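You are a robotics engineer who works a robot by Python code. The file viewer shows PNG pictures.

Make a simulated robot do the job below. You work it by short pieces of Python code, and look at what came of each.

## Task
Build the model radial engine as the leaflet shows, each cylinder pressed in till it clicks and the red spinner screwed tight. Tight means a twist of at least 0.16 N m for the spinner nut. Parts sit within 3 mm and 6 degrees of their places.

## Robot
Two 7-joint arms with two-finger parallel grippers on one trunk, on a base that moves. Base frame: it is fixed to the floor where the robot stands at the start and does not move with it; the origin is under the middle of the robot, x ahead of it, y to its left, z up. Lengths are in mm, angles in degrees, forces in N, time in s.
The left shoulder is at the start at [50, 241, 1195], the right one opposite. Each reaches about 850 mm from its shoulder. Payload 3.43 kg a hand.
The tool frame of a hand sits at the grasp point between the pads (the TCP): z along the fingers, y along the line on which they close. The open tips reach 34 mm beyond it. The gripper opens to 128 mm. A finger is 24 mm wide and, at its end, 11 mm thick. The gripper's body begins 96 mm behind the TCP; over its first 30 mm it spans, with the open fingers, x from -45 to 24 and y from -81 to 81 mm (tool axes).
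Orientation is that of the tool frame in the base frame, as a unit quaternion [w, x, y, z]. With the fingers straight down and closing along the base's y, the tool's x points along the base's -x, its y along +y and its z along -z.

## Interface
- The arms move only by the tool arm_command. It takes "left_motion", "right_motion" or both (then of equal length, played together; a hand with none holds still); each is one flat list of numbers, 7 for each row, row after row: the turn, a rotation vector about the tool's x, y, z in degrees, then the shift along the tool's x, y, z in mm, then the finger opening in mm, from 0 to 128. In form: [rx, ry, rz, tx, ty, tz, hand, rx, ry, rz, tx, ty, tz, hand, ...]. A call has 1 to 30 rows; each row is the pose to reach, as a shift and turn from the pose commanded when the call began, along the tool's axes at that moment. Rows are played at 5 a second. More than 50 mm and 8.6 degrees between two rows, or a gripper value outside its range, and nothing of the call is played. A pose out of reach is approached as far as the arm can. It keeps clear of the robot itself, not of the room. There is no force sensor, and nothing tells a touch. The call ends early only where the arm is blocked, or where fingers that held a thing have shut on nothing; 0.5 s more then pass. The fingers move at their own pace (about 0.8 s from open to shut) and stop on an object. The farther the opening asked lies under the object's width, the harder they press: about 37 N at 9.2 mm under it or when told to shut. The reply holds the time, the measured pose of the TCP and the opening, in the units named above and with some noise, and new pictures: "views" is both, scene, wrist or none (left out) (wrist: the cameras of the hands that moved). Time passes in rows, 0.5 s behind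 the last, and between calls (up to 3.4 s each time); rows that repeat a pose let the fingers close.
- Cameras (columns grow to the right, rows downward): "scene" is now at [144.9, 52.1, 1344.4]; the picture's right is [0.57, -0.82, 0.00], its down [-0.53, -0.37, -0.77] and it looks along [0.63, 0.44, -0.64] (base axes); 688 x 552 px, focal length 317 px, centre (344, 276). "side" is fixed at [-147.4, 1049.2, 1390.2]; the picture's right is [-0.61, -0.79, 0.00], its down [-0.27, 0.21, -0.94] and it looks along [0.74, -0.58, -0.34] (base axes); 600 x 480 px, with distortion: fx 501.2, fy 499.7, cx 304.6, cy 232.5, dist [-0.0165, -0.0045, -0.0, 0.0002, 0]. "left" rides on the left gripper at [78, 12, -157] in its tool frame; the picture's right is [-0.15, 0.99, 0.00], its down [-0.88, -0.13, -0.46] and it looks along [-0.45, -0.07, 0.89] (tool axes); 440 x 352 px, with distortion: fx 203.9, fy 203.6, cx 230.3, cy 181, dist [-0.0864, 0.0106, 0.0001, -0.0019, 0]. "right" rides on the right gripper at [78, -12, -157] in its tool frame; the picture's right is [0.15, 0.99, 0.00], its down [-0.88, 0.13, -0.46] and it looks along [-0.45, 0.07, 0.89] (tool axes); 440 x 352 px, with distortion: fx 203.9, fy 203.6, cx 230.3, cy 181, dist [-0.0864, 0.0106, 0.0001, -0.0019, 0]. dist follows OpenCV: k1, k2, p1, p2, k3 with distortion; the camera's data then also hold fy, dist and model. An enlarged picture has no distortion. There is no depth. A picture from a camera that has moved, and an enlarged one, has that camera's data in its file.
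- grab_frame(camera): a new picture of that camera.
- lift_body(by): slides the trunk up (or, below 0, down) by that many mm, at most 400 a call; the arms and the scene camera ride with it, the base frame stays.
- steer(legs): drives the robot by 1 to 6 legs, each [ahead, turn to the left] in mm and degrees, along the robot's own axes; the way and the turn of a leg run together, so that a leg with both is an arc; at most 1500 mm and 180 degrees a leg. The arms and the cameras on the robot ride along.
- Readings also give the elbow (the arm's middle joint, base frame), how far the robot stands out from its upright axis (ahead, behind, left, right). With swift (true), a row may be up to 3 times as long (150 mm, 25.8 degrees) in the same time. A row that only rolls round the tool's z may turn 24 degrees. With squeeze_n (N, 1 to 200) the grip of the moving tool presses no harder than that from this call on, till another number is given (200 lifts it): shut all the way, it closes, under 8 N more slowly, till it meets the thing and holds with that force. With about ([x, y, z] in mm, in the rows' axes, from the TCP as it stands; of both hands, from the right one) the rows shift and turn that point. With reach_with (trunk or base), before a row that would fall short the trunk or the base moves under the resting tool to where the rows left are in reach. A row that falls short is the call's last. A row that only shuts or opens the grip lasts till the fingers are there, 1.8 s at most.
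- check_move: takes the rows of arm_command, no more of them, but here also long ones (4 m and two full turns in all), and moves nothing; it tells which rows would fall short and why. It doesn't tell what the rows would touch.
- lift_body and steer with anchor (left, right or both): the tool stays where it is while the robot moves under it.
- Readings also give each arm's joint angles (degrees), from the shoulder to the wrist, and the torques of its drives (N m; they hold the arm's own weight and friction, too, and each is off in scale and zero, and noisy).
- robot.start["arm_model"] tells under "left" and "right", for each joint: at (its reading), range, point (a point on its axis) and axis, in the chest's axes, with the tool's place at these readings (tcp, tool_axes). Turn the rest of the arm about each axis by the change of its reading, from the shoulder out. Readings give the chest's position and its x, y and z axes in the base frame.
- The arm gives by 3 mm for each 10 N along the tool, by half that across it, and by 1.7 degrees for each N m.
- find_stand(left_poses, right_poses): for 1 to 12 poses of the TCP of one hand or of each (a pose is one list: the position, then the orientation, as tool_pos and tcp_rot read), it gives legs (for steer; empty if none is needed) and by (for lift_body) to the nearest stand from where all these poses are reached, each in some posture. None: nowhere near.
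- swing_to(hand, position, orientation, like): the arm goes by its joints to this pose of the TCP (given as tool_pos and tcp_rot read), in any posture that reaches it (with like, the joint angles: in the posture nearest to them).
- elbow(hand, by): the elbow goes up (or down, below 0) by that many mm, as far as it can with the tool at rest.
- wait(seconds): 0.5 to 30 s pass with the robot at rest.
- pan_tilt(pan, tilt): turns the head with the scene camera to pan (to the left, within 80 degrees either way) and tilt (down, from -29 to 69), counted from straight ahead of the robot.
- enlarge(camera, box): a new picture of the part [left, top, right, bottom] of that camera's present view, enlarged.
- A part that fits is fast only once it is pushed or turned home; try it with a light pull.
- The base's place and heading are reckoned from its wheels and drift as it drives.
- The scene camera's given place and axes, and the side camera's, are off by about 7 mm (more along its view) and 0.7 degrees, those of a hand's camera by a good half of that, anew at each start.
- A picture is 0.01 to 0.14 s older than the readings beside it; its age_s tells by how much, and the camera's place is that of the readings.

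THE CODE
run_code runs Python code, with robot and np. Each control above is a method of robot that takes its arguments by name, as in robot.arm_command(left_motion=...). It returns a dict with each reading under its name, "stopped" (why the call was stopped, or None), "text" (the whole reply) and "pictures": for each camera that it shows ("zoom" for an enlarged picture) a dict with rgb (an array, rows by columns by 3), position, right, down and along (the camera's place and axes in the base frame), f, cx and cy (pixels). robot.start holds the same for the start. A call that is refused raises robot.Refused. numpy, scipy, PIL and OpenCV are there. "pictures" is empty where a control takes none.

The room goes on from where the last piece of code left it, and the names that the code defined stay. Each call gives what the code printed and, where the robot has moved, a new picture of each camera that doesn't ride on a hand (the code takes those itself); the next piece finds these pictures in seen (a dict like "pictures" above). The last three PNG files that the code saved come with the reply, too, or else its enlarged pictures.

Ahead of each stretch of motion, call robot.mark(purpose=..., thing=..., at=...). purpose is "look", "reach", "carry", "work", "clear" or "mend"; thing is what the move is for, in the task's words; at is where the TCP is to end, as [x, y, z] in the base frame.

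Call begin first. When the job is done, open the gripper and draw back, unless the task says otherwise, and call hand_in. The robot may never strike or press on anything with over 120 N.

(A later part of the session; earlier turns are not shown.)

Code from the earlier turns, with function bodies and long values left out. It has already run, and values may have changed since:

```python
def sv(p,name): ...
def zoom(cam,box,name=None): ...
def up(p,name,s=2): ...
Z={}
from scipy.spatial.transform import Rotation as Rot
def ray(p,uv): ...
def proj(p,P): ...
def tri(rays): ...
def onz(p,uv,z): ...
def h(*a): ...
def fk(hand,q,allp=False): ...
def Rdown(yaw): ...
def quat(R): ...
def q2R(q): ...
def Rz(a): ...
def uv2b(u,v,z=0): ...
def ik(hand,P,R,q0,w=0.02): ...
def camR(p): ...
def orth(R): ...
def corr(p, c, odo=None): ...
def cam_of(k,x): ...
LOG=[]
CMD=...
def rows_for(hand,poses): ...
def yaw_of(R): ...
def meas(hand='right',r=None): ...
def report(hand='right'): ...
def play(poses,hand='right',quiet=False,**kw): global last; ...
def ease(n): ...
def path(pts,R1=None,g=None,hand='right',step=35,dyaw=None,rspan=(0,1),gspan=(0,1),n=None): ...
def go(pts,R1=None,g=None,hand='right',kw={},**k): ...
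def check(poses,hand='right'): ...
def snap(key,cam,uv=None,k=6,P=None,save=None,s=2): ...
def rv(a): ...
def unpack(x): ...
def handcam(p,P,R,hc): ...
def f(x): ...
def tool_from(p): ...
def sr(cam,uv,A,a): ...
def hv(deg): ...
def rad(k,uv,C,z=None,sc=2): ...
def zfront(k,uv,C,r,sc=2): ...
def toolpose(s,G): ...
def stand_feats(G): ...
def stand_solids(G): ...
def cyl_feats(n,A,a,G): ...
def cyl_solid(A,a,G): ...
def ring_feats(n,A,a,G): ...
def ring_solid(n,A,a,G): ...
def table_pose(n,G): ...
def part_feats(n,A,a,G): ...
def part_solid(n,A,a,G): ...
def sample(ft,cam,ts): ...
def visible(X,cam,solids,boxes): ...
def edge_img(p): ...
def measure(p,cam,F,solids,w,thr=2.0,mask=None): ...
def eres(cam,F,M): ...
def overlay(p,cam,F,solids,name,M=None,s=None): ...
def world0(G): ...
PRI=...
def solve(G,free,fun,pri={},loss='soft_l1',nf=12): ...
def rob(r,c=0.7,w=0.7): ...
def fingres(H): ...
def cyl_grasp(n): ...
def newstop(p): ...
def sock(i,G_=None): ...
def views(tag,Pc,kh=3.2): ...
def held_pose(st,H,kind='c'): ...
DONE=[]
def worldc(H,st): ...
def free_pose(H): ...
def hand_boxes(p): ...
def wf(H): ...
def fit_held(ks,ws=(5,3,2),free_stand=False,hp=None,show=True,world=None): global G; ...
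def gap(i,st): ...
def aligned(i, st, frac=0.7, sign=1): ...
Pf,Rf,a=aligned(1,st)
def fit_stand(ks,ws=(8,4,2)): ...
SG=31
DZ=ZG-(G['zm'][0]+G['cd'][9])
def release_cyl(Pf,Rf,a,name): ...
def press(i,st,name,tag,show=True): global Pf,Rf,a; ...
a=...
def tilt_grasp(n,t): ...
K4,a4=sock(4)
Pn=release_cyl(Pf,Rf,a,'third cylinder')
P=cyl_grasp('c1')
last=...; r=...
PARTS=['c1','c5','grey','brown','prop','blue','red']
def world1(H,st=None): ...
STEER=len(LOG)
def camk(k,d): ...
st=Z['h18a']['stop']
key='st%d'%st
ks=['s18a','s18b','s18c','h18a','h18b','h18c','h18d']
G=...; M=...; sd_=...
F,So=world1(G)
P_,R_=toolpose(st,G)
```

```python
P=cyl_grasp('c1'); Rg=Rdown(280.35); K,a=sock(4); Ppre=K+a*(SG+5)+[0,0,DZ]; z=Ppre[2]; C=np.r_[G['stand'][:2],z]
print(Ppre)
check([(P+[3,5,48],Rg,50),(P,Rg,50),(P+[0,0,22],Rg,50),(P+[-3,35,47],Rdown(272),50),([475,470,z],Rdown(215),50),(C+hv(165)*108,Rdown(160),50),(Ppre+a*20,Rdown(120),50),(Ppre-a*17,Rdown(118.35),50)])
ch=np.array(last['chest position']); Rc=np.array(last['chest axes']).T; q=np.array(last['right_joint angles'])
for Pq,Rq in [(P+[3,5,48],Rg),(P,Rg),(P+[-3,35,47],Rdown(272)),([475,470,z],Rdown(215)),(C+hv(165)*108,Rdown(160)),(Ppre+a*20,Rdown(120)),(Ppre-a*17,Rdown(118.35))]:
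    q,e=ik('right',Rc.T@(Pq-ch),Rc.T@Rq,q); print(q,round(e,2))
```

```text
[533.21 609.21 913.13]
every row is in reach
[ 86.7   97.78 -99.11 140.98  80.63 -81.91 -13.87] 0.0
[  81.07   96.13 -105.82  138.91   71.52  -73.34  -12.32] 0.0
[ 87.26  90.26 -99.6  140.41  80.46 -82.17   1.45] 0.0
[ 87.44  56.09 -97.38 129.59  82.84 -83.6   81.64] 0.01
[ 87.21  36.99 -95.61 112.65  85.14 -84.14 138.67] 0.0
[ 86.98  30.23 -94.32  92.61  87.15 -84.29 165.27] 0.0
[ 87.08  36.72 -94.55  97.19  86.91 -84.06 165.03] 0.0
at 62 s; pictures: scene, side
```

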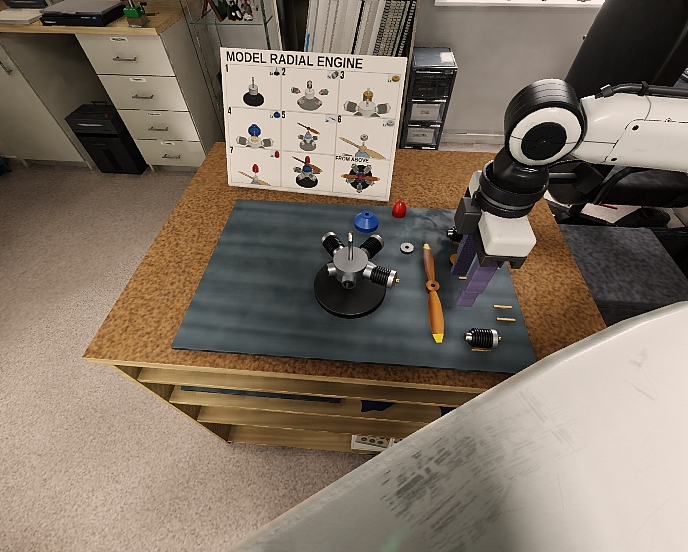

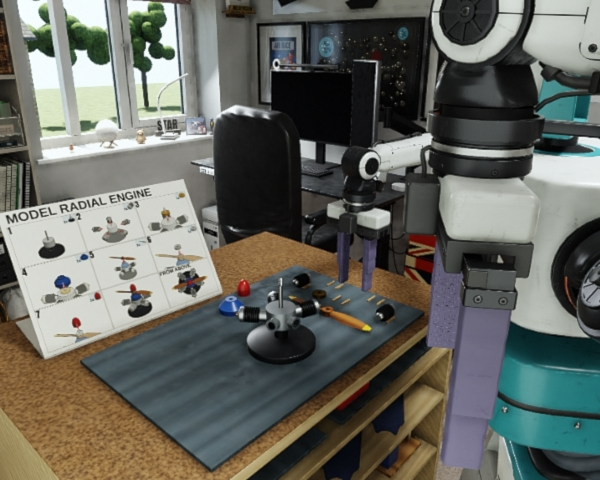

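```python
def hand_pts(g):
    pts=[]
    for s in (-1,1):
        for z_,t in [(34,11),(25,11),(15,11),(5,18),(-15,19),(-45,20),(-75,20)]:
            for x in (-12,0,12):
                for y in (g/2,g/2+t): pts.append([x,s*y,z_])
    pts+=[[x,y,-96] for x in (-45,-20,0,24) for y in np.linspace(-81,81,17)]
    return np.array(pts,float)
def sdist(Q,sol):
    A,a_,ss,rr=sol; q=Q-A; s=q@a_; r=np.sqrt(np.maximum((q*q).sum(-1)-s*s,0))
    S=np.linspace(ss[0],ss[-1],60); R=np.interp(S,ss,rr)
    return np.hypot(s[:,None]-S,np.maximum(r[:,None]-R,0)).min()
def clearance(ps,solids,g=None,held=None):
    pp=[tuple(CMD['right'])]+list(ps); out=[]
    for p0,p1 in zip(pp,pp[1:]):
        m=1e9
        for t in (.5,1):
            P=p0[0]*(1-t)+np.array(p1[0])*t; R=p0[1]@Rot.from_rotvec(Rot.from_matrix(p0[1].T@p1[1]).as_rotvec()*t).as_matrix()
            X=hand_pts(g or p1[2]); X=np.vstack([X,held]) if held is not None else X
            m=min(m,min(sdist(P+X@R.T,s) for s in solids))
        out.append(round(m))
    return out
th=np.linspace(0,2*np.pi,10,endpoint=False)
CYLP=np.array([[s-SG,r*np.cos(t),DZ+r*np.sin(t)] for s,r in [(0,8),(13,16),(30,16),(49,16),(59,3)] for t in th])
P=cyl_grasp('c1')
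robot.mark(purpose='reach',thing='fourth cylinder',at=P.tolist())
ps=path([P+[6,8,52],P+[0,0,30],P],Rg,g=50,step=25)
r=play(ps+[(P,Rg,0)])
if not r['stopped'] and 29.5<r['right_opening']<32:
    PARTS.remove('c1'); G['held']=np.array([-SG-.5,0,DZ,0,0.])
    ps=path([P+[0,0,22],P+[-3,35,47],[472,475,z],C+hv(165)*106,Ppre+a*18+[-6,-3,0],Ppre],Rdown(G['stand'][2]+288),rspan=(.06,.95),step=30)
    cl=clearance(ps,world1(G)[1],31,CYLP); print(len(ps),cl)
    if min(cl[:-3])>8:
        robot.mark(purpose='carry',thing='fourth cylinder',at=(Ppre-a*13.6).tolist())
        r=play(ps)
        if not r['stopped']:
            ks=views('19',K+a*14,3.6); st=fit_held(ks); d=gap(4,st)
```

```text
t 64.7 right pos [513.7 293.5 864. ] err [ 0.5  -0.91 -0.6 ] rot err [-0.07 -0.09  0.04] open 30.8 stopped None
   q [78.3, 96.2, -103.4, 139.0, 71.2, -73.0, -12.1] tau [3.65, 0.33, 3.8, 1.5, 0.07, 0.07, 0.03] chest [84.7, 391.4, 1195.9]
24 [86, 89, 88, 82, 77, 74, 67, 56, 48, 41, 37, 37, 39, 34, 30, 28, 27, 30, 34, 29, 27, 23, 10, 5]
t 69.9 right pos [533.4 608.4 913.1] err [ 0.19 -0.81 -0.03] rot err [-0.02 -0.26  0.06] open 30.8 stopped None
   q [83.9, 34.1, -90.3, 95.6, 84.4, -86.8, 165.9] tau [14.96, -1.34, 6.01, 0.02, 0.18, 0.08, 0.01] chest [84.8, 391.4, 1195.8]
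held [-31.17  -0.04  19.73  -0.02  -0.42] +- [0.16 0.16 0.31 0.2  0.27] stand [569.87 541.26 190.35] dsc [ 0.15 -0.04 -0.05]
tool-cmd [ 0.2   0.8  -0.41] [ 0.01 -0.18  0.04] res {'h19': (0.27, 143), 's19': (0.24, 375), 'd19': (0.26, 249)}
tip: out 5.41 side -0.59 up -0.39 | yaw 0.06 pitch -0.50
at 70 s; pictures: scene, side, a.png, b.png, c.png
```

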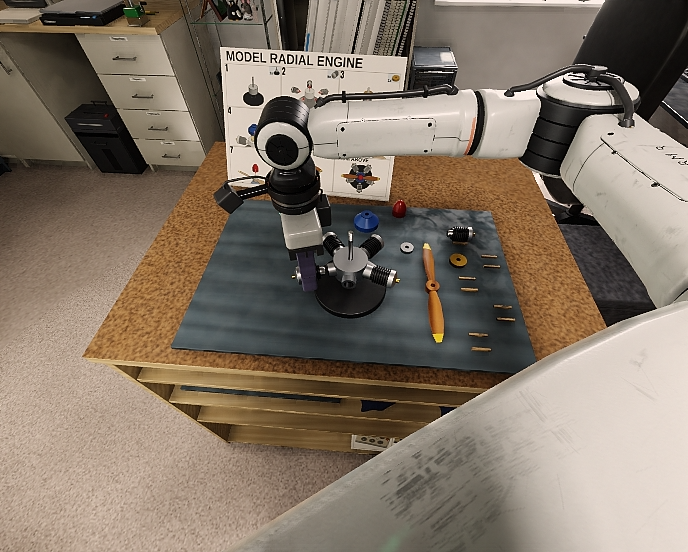

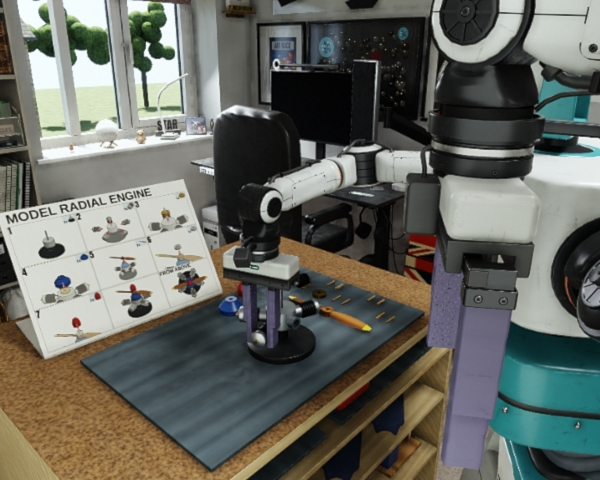

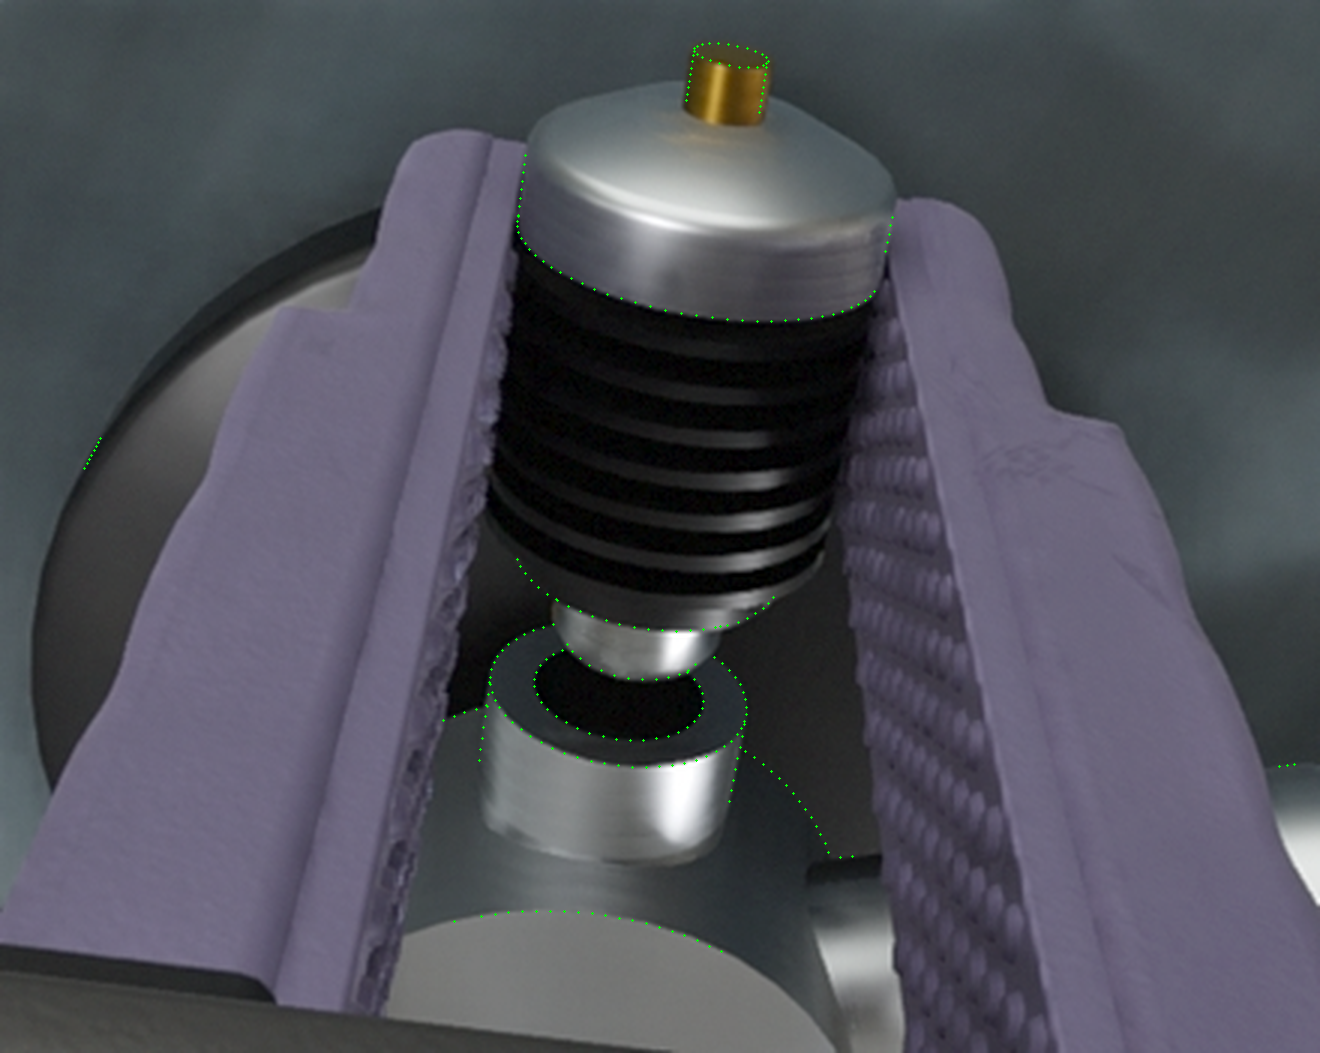

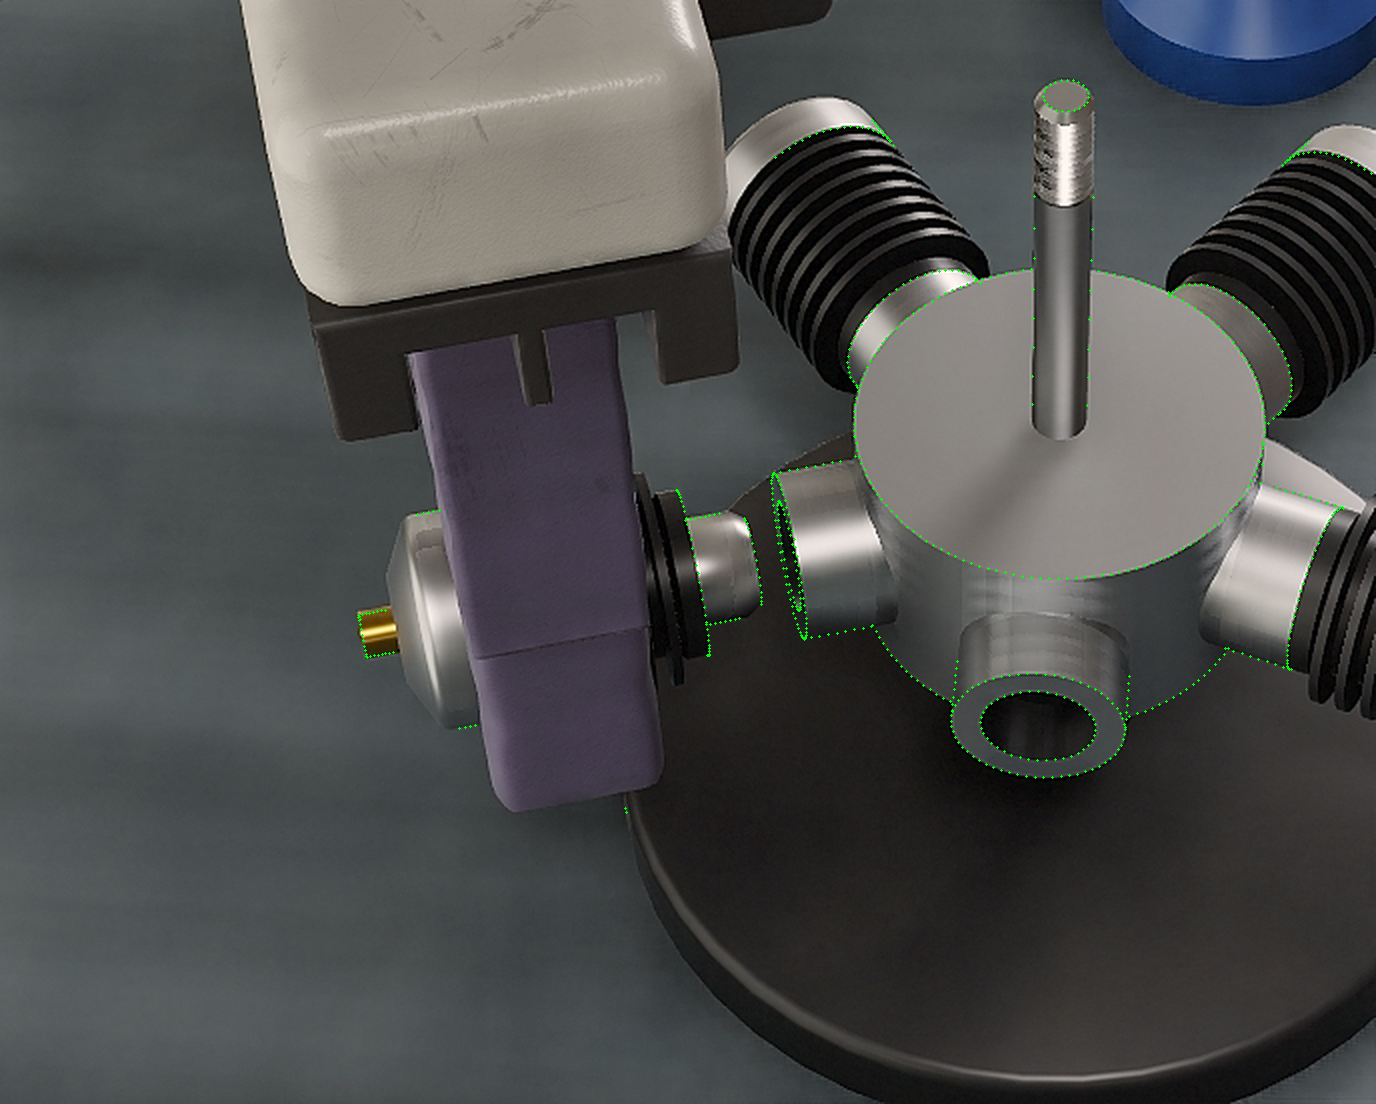

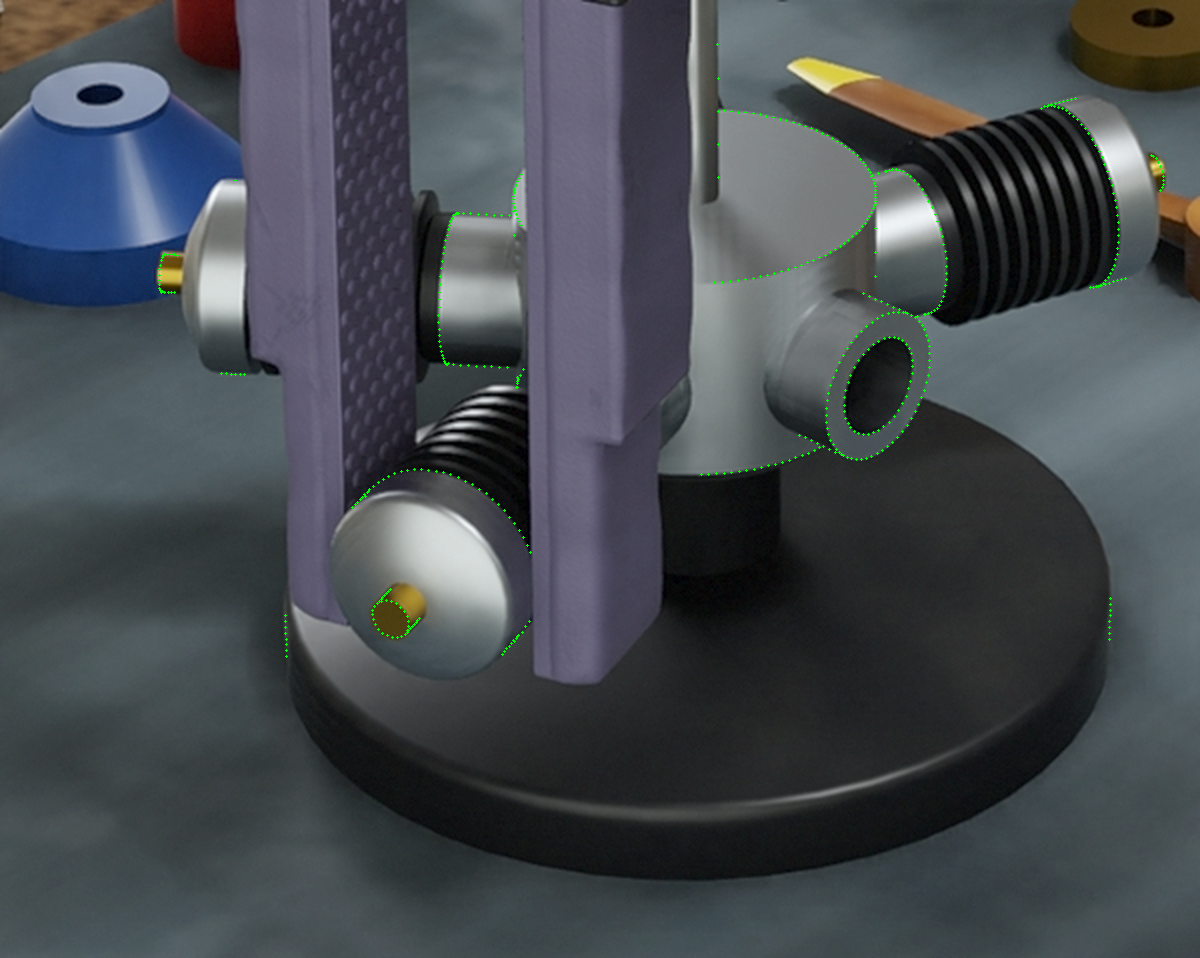

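```python
press(4,st,'fourth cylinder','20')
```

```text
t 71.6 right pos [540.4 595.  912.7] err [-0.68  1.59 -1.01] rot err [ 0.09 -0.4   0.1 ] open 30.8 stopped None
   q [83.7, 37.0, -90.0, 97.7, 84.3, -86.6, 165.2] tau [13.9, 1.47, 5.36, 0.17, -0.11, -0.85, 0.16] chest [84.8, 392.9, 1197.1]
t 72.5 right pos [540.3 595.1 912.7] err [ 1.88 -3.24 -1.01] rot err [-0.33 -0.42 -0.16] open 30.8 stopped None
   q [83.5, 36.5, -90.5, 97.2, 84.0, -86.4, 165.3] tau [14.48, -3.71, 7.29, 0.75, 0.44, 1.49, 0.19] chest [84.5, 390.3, 1199.9]
held [-31.21  -0.07  19.57  -0.07  -0.47] +- [0.16 0.2  0.32 0.24 0.33] stand [569.91 541.22 190.34] dsc [ 0.14  0.06 -0.  ]
tool-cmd [ 1.49 -1.4  -0.58] [-0.2  -0.25 -0.1 ] res {'h20': (0.24, 120), 's20': (0.25, 292), 'd20': (0.26, 258)}
tip: out -9.12 side 0.05 up 0.10 | yaw -0.06 pitch -0.43
at 73 s; pictures: scene, side, a.png, b.png, c.png
```

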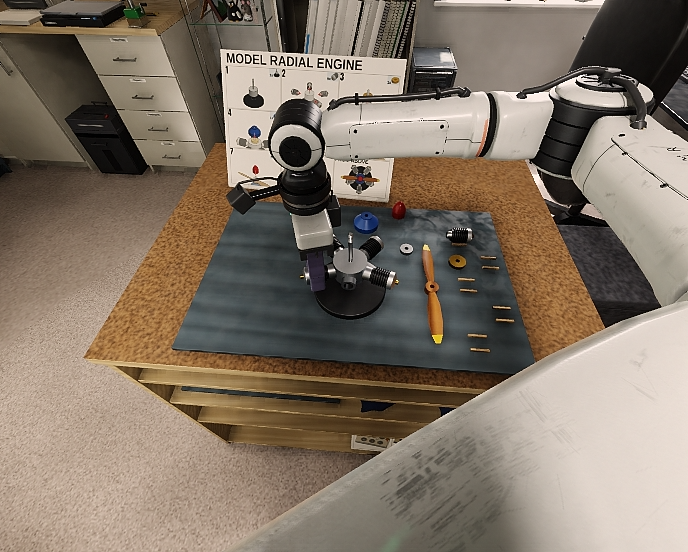

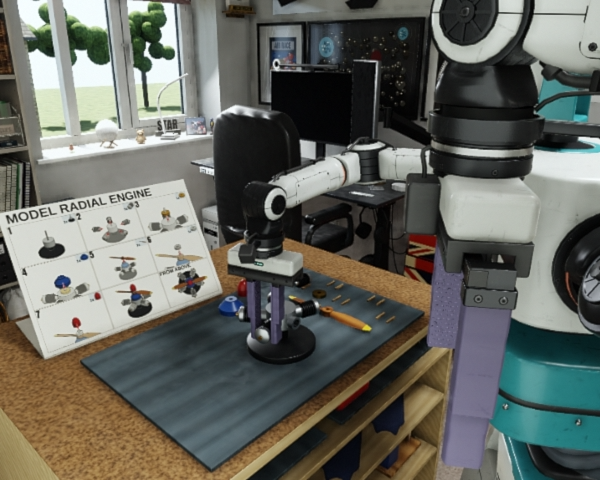

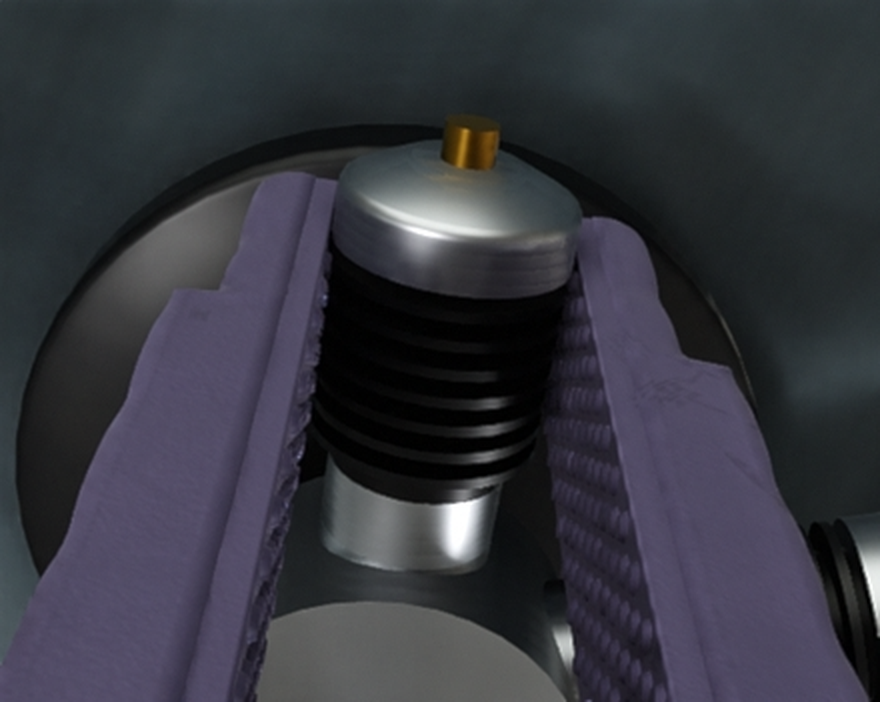

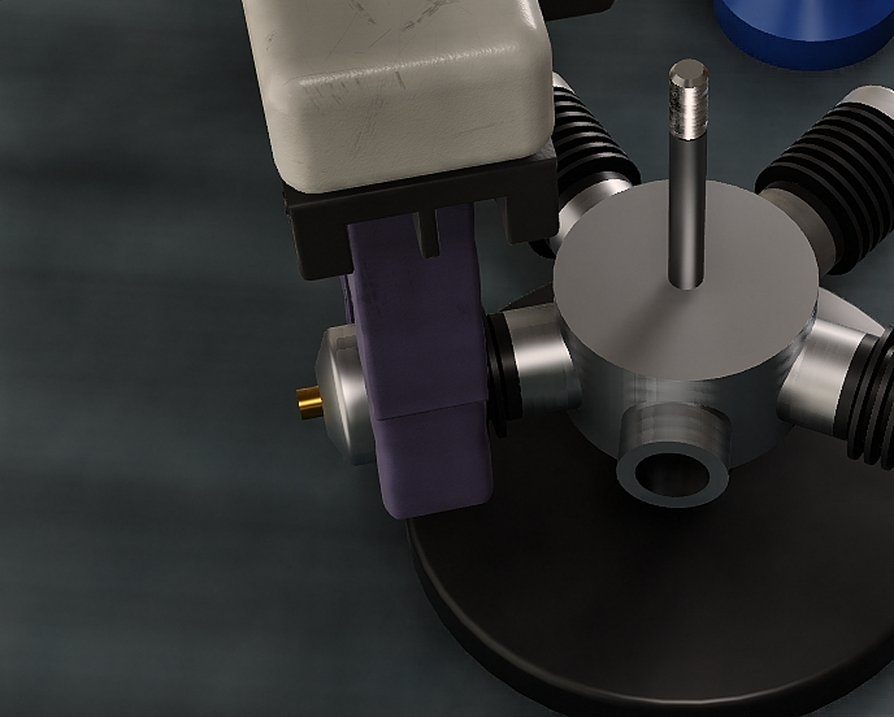

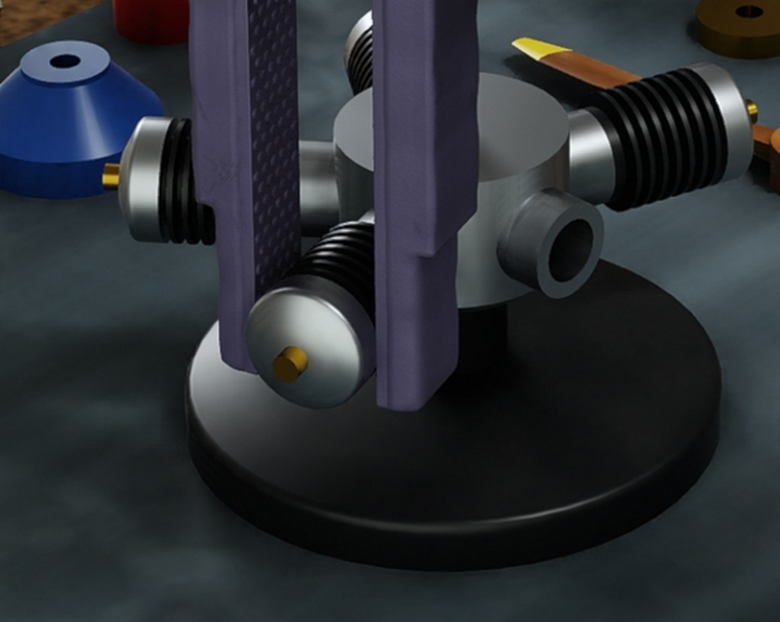

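```python
Pn=release_cyl(Pf,Rf,a,'fourth cylinder'); DONE.append(4)
P=cyl_grasp('c5')+[0,.6,.3]; Rg=Rdown(280.3)
ps=path([Pn+[0,0,42],[552,585,1012],[610,520,1034],[725,380,965],P+[-3,4,52],P+[0,0,30],P],Rg,g=50,rspan=(.08,.9),step=30)
cl=clearance(ps,world1(G)[1]); print(len(ps),cl)
assert min(cl)>5 and len(ps)<30
robot.mark(purpose='reach',thing='fifth cylinder',at=P.tolist())
r=play(ps+[(P,Rg,0)])
if not r['stopped'] and 29.5<r['right_opening']<32:
    PARTS.remove('c5'); G['held']=np.array([-SG-.5,0,DZ,0,0.])
    K,a=sock(0); Ppre=K+a*(SG+5)+[0,0,DZ]; z=Ppre[2]
    ps=path([P+[0,0,22],P+[-35,8,47],[555,392,z],C+hv(222)*128,Ppre+a*17+[1,-7,0],Ppre],Rdown(G['stand'][2]),rspan=(.1,.94),step=30)
    cl=clearance(ps,world1(G)[1],31,CYLP); print(len(ps),cl)
    if min(cl[:-2])>8:
        robot.mark(purpose='carry',thing='fifth cylinder',at=(Ppre-a*13.6).tolist())
        r=play(ps)
        if not r['stopped']:
            ks=views('21',K+a*14,3.6); st=fit_held(ks); d=gap(0,st)
```

```text
26 [8, 8, 14, 30, 35, 23, 10, 12, 21, 32, 37, 44, 56, 73, 74, 74, 79, 87, 73, 62, 48, 35, 21, 10, 9, 9]
t 80.5 right pos [756.2 338.4 865.6] err [-1.91 -1.2   0.7 ] rot err [-0.22 -0.26 -0.07] open 31.0 stopped None
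   q [75.8, 70.7, -88.5, 81.0, 87.0, -77.5, -47.1] tau [11.13, 1.93, 6.32, -0.01, -0.47, 0.73, 0.08] chest [84.5, 391.6, 1197.2]
15 [24, 26, 33, 40, 41, 36, 35, 35, 24, 23, 31, 35, 26, 14, 5]
t 83.8 right pos [494.5 526.  911.7] err [ 0.55 -1.37 -1.43] rot err [-0.09 -0.24 -0.24] open 30.7 stopped None
   q [79.2, 46.9, -86.9, 117.5, 80.9, -89.2, 103.1] tau [11.89, 0.19, 5.54, 1.24, 0.02, 0.17, 0.1] chest [84.8, 391.7, 1197.5]
held [-31.84  -0.13  18.82  -0.23   0.73] +- [0.24 0.19 0.44 0.23 0.42] stand [569.91 541.22 190.34] dsc [ 0.12 -0.01 -0.09]
tool-cmd [-0.33  0.56 -1.06] [-0.04 -0.18 -0.17] res {'h21': (0.25, 101), 's21': (0.36, 154), 'd21': (0.5, 197)}
tip: out 4.32 side -0.36 up -0.08 | yaw 0.06 pitch 0.56
at 84 s; pictures: scene, side, a.png, b.png, c.png
```

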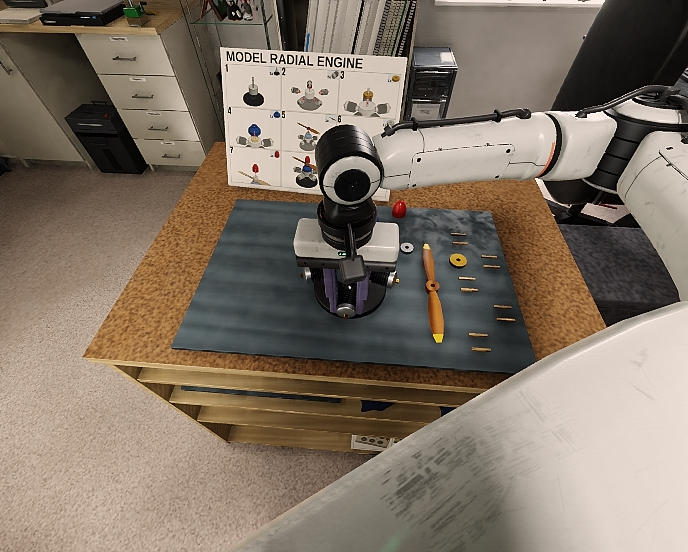

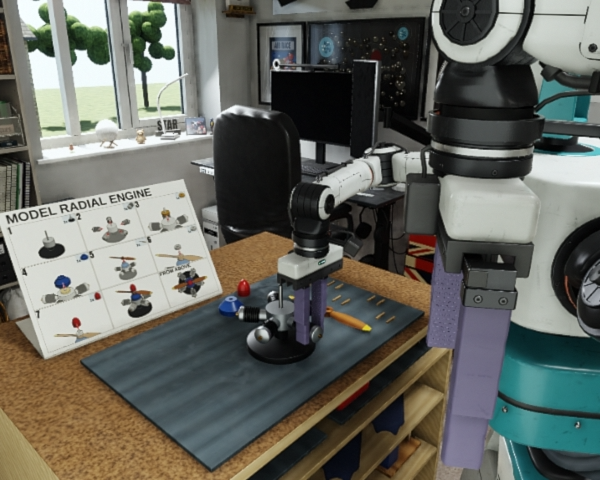

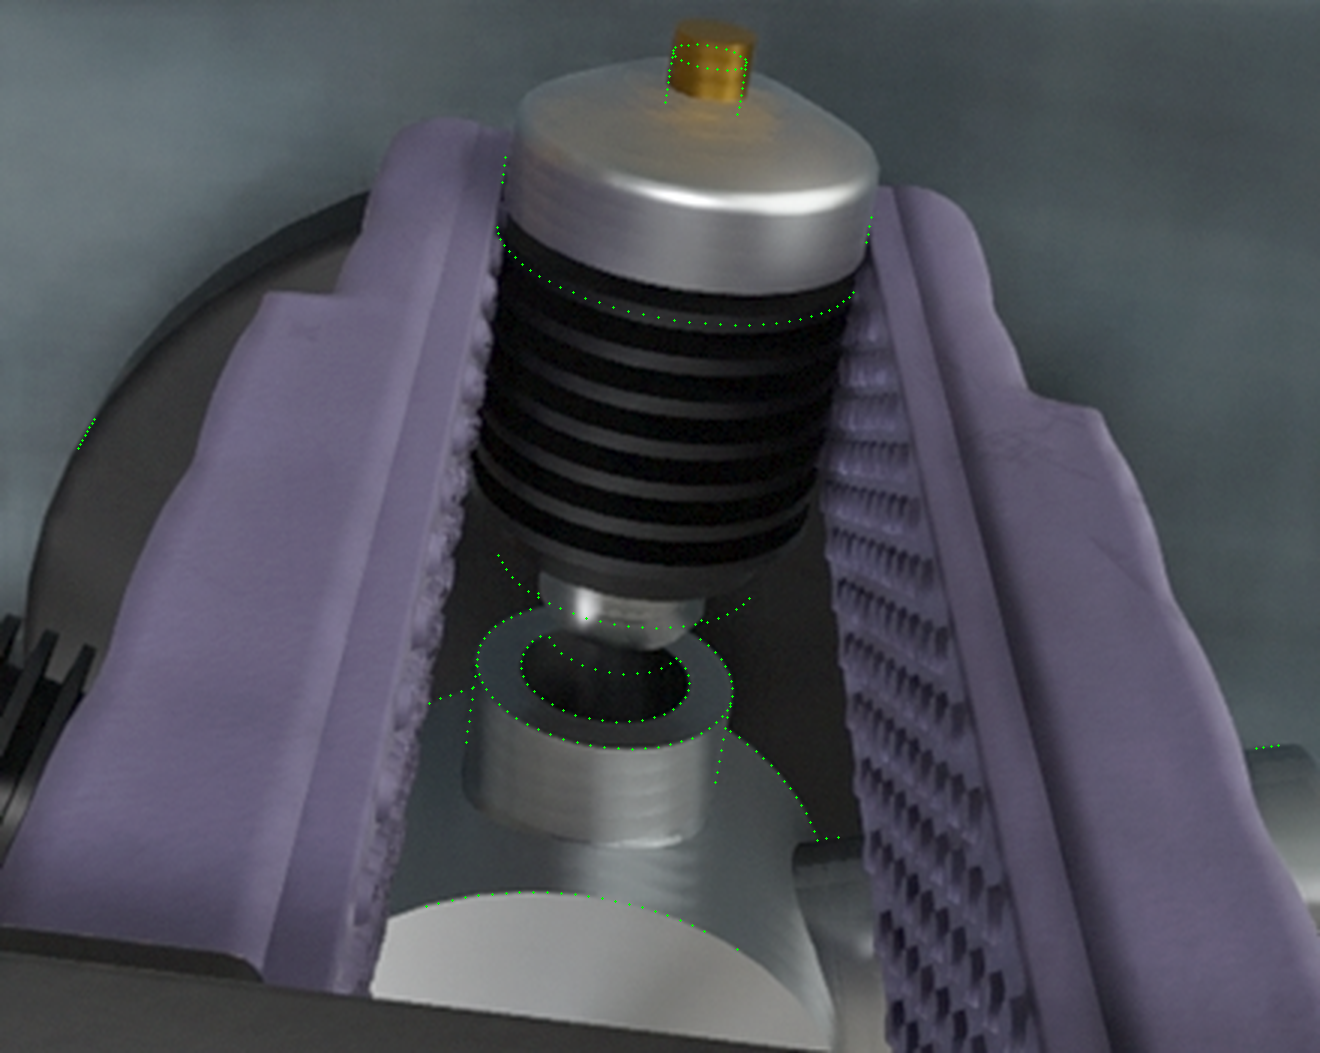

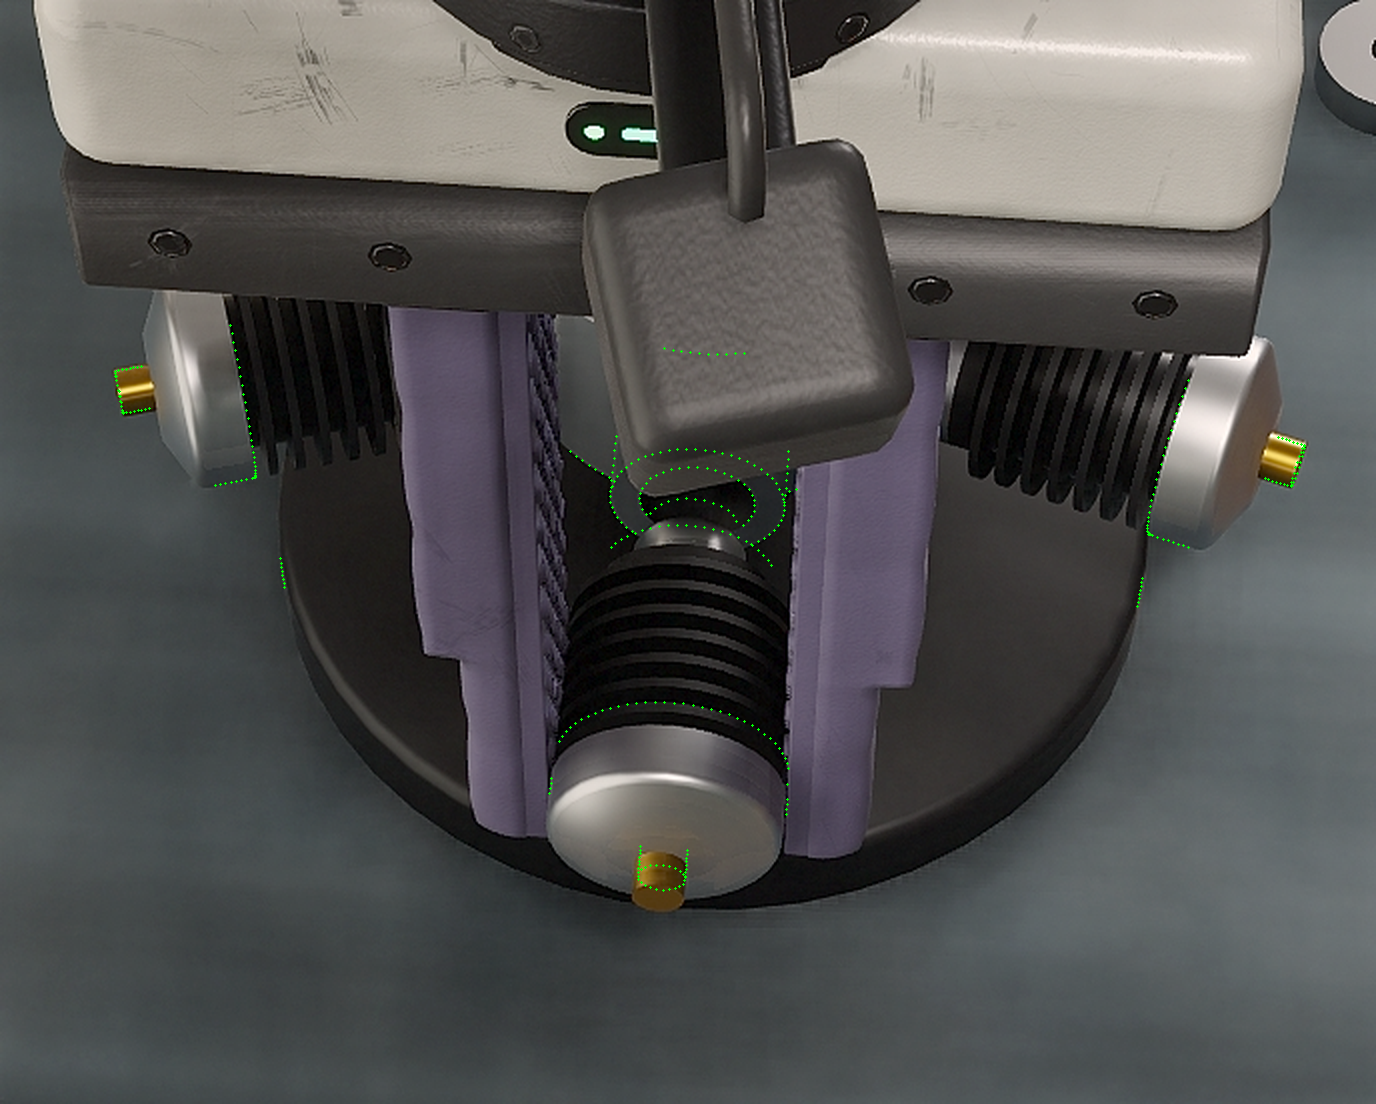

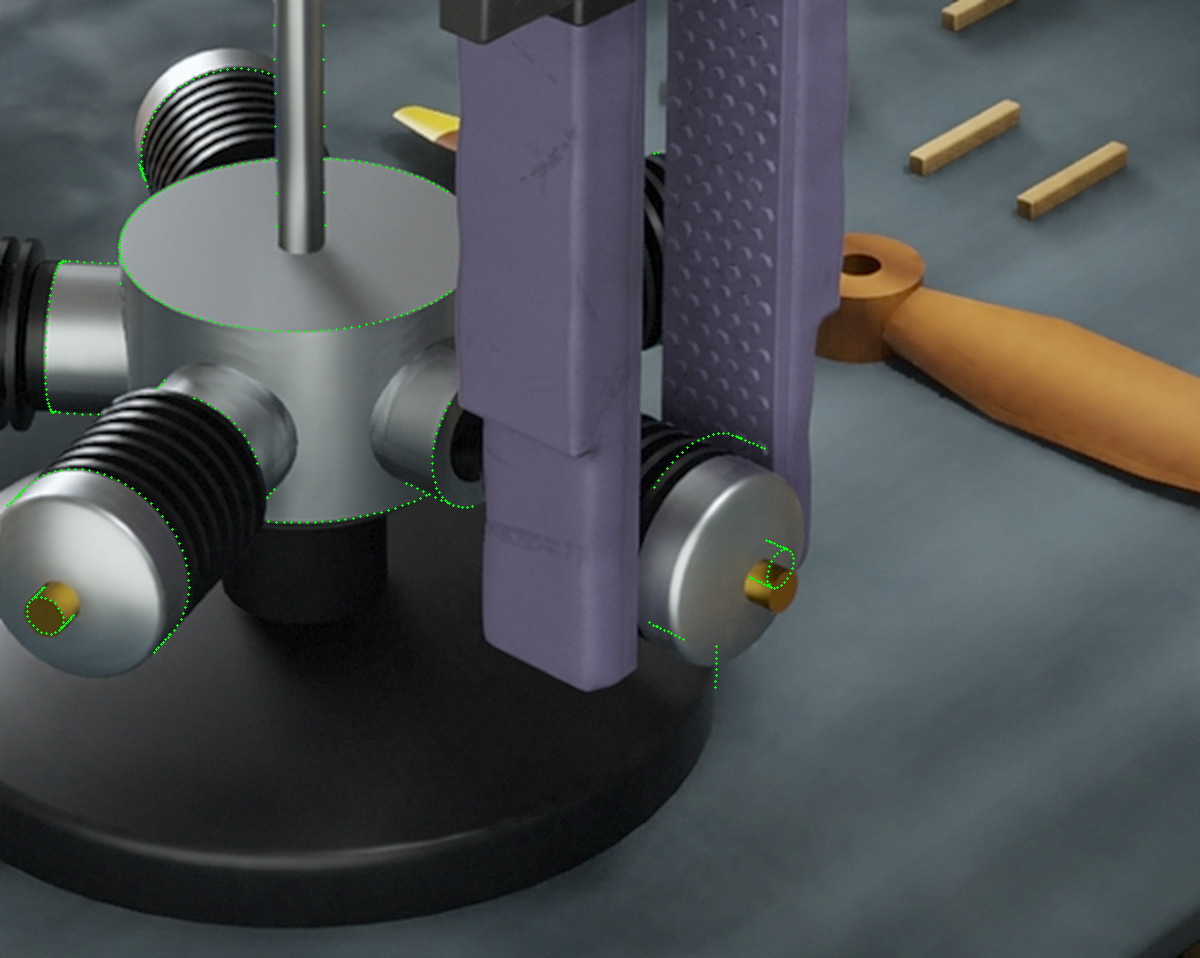

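```python
def hand_boxes(p):
    if 'cmd' not in p: return []
    P,R=p['cmd']; g=p['open']/2
    b=[(P,R,[-13,g+.3,-100],[13,g+13,35]),(P,R,[-13,-g-13,-100],[13,-g-.3,35]),(P,R,[-13.5,g+.3,-100],[13.5,g+18,8]),(P,R,[-13.5,-g-18,-100],[13.5,-g-.3,8]),(P,R,[-26,-72,-170],[26,72,-92])]
    if p['cam']!='right': b.append((P,R,[58,-34,-195],[108,10,-145]))
    return b
G['held']=np.array([-31.3,0,23,0,0.])
st=fit_held(ks,ws=(6,4,2),hp=[2,.3,2,.5,2],show=False); gap(0,st)
ks=views('22',K+a*14,3.6); st=fit_held(ks,ws=(6,4,2),hp=[2,.3,2,.5,2]); d=gap(0,st)
```

```text
held [-30.56  -0.    20.96  -0.04  -0.29] +- [0.18 0.19 0.38 0.22 0.36] stand [569.91 541.22 190.34] dsc [0.21 0.02 0.01]
tool-cmd [-0.21  0.58 -1.28] [-0.04 -0.19 -0.16] res {'h21': (0.25, 141), 's21': (0.5, 113), 'd21': (0.49, 212)}
tip: out 5.47 side -0.49 up -2.44 | yaw -0.12 pitch -0.47
held [-30.53  -0.02  20.85  -0.03  -0.32] +- [0.18 0.18 0.38 0.22 0.35] stand [569.91 541.22 190.34] dsc [0.2  0.02 0.01]
tool-cmd [-0.16  0.59 -1.36] [-0.04 -0.19 -0.17] res {'h22': (0.24, 140), 's22': (0.5, 113), 'd22': (0.49, 213)}
tip: out 5.45 side -0.47 up -2.42 | yaw -0.13 pitch -0.50
at 84 s; pictures: a.png, b.png, c.png
```

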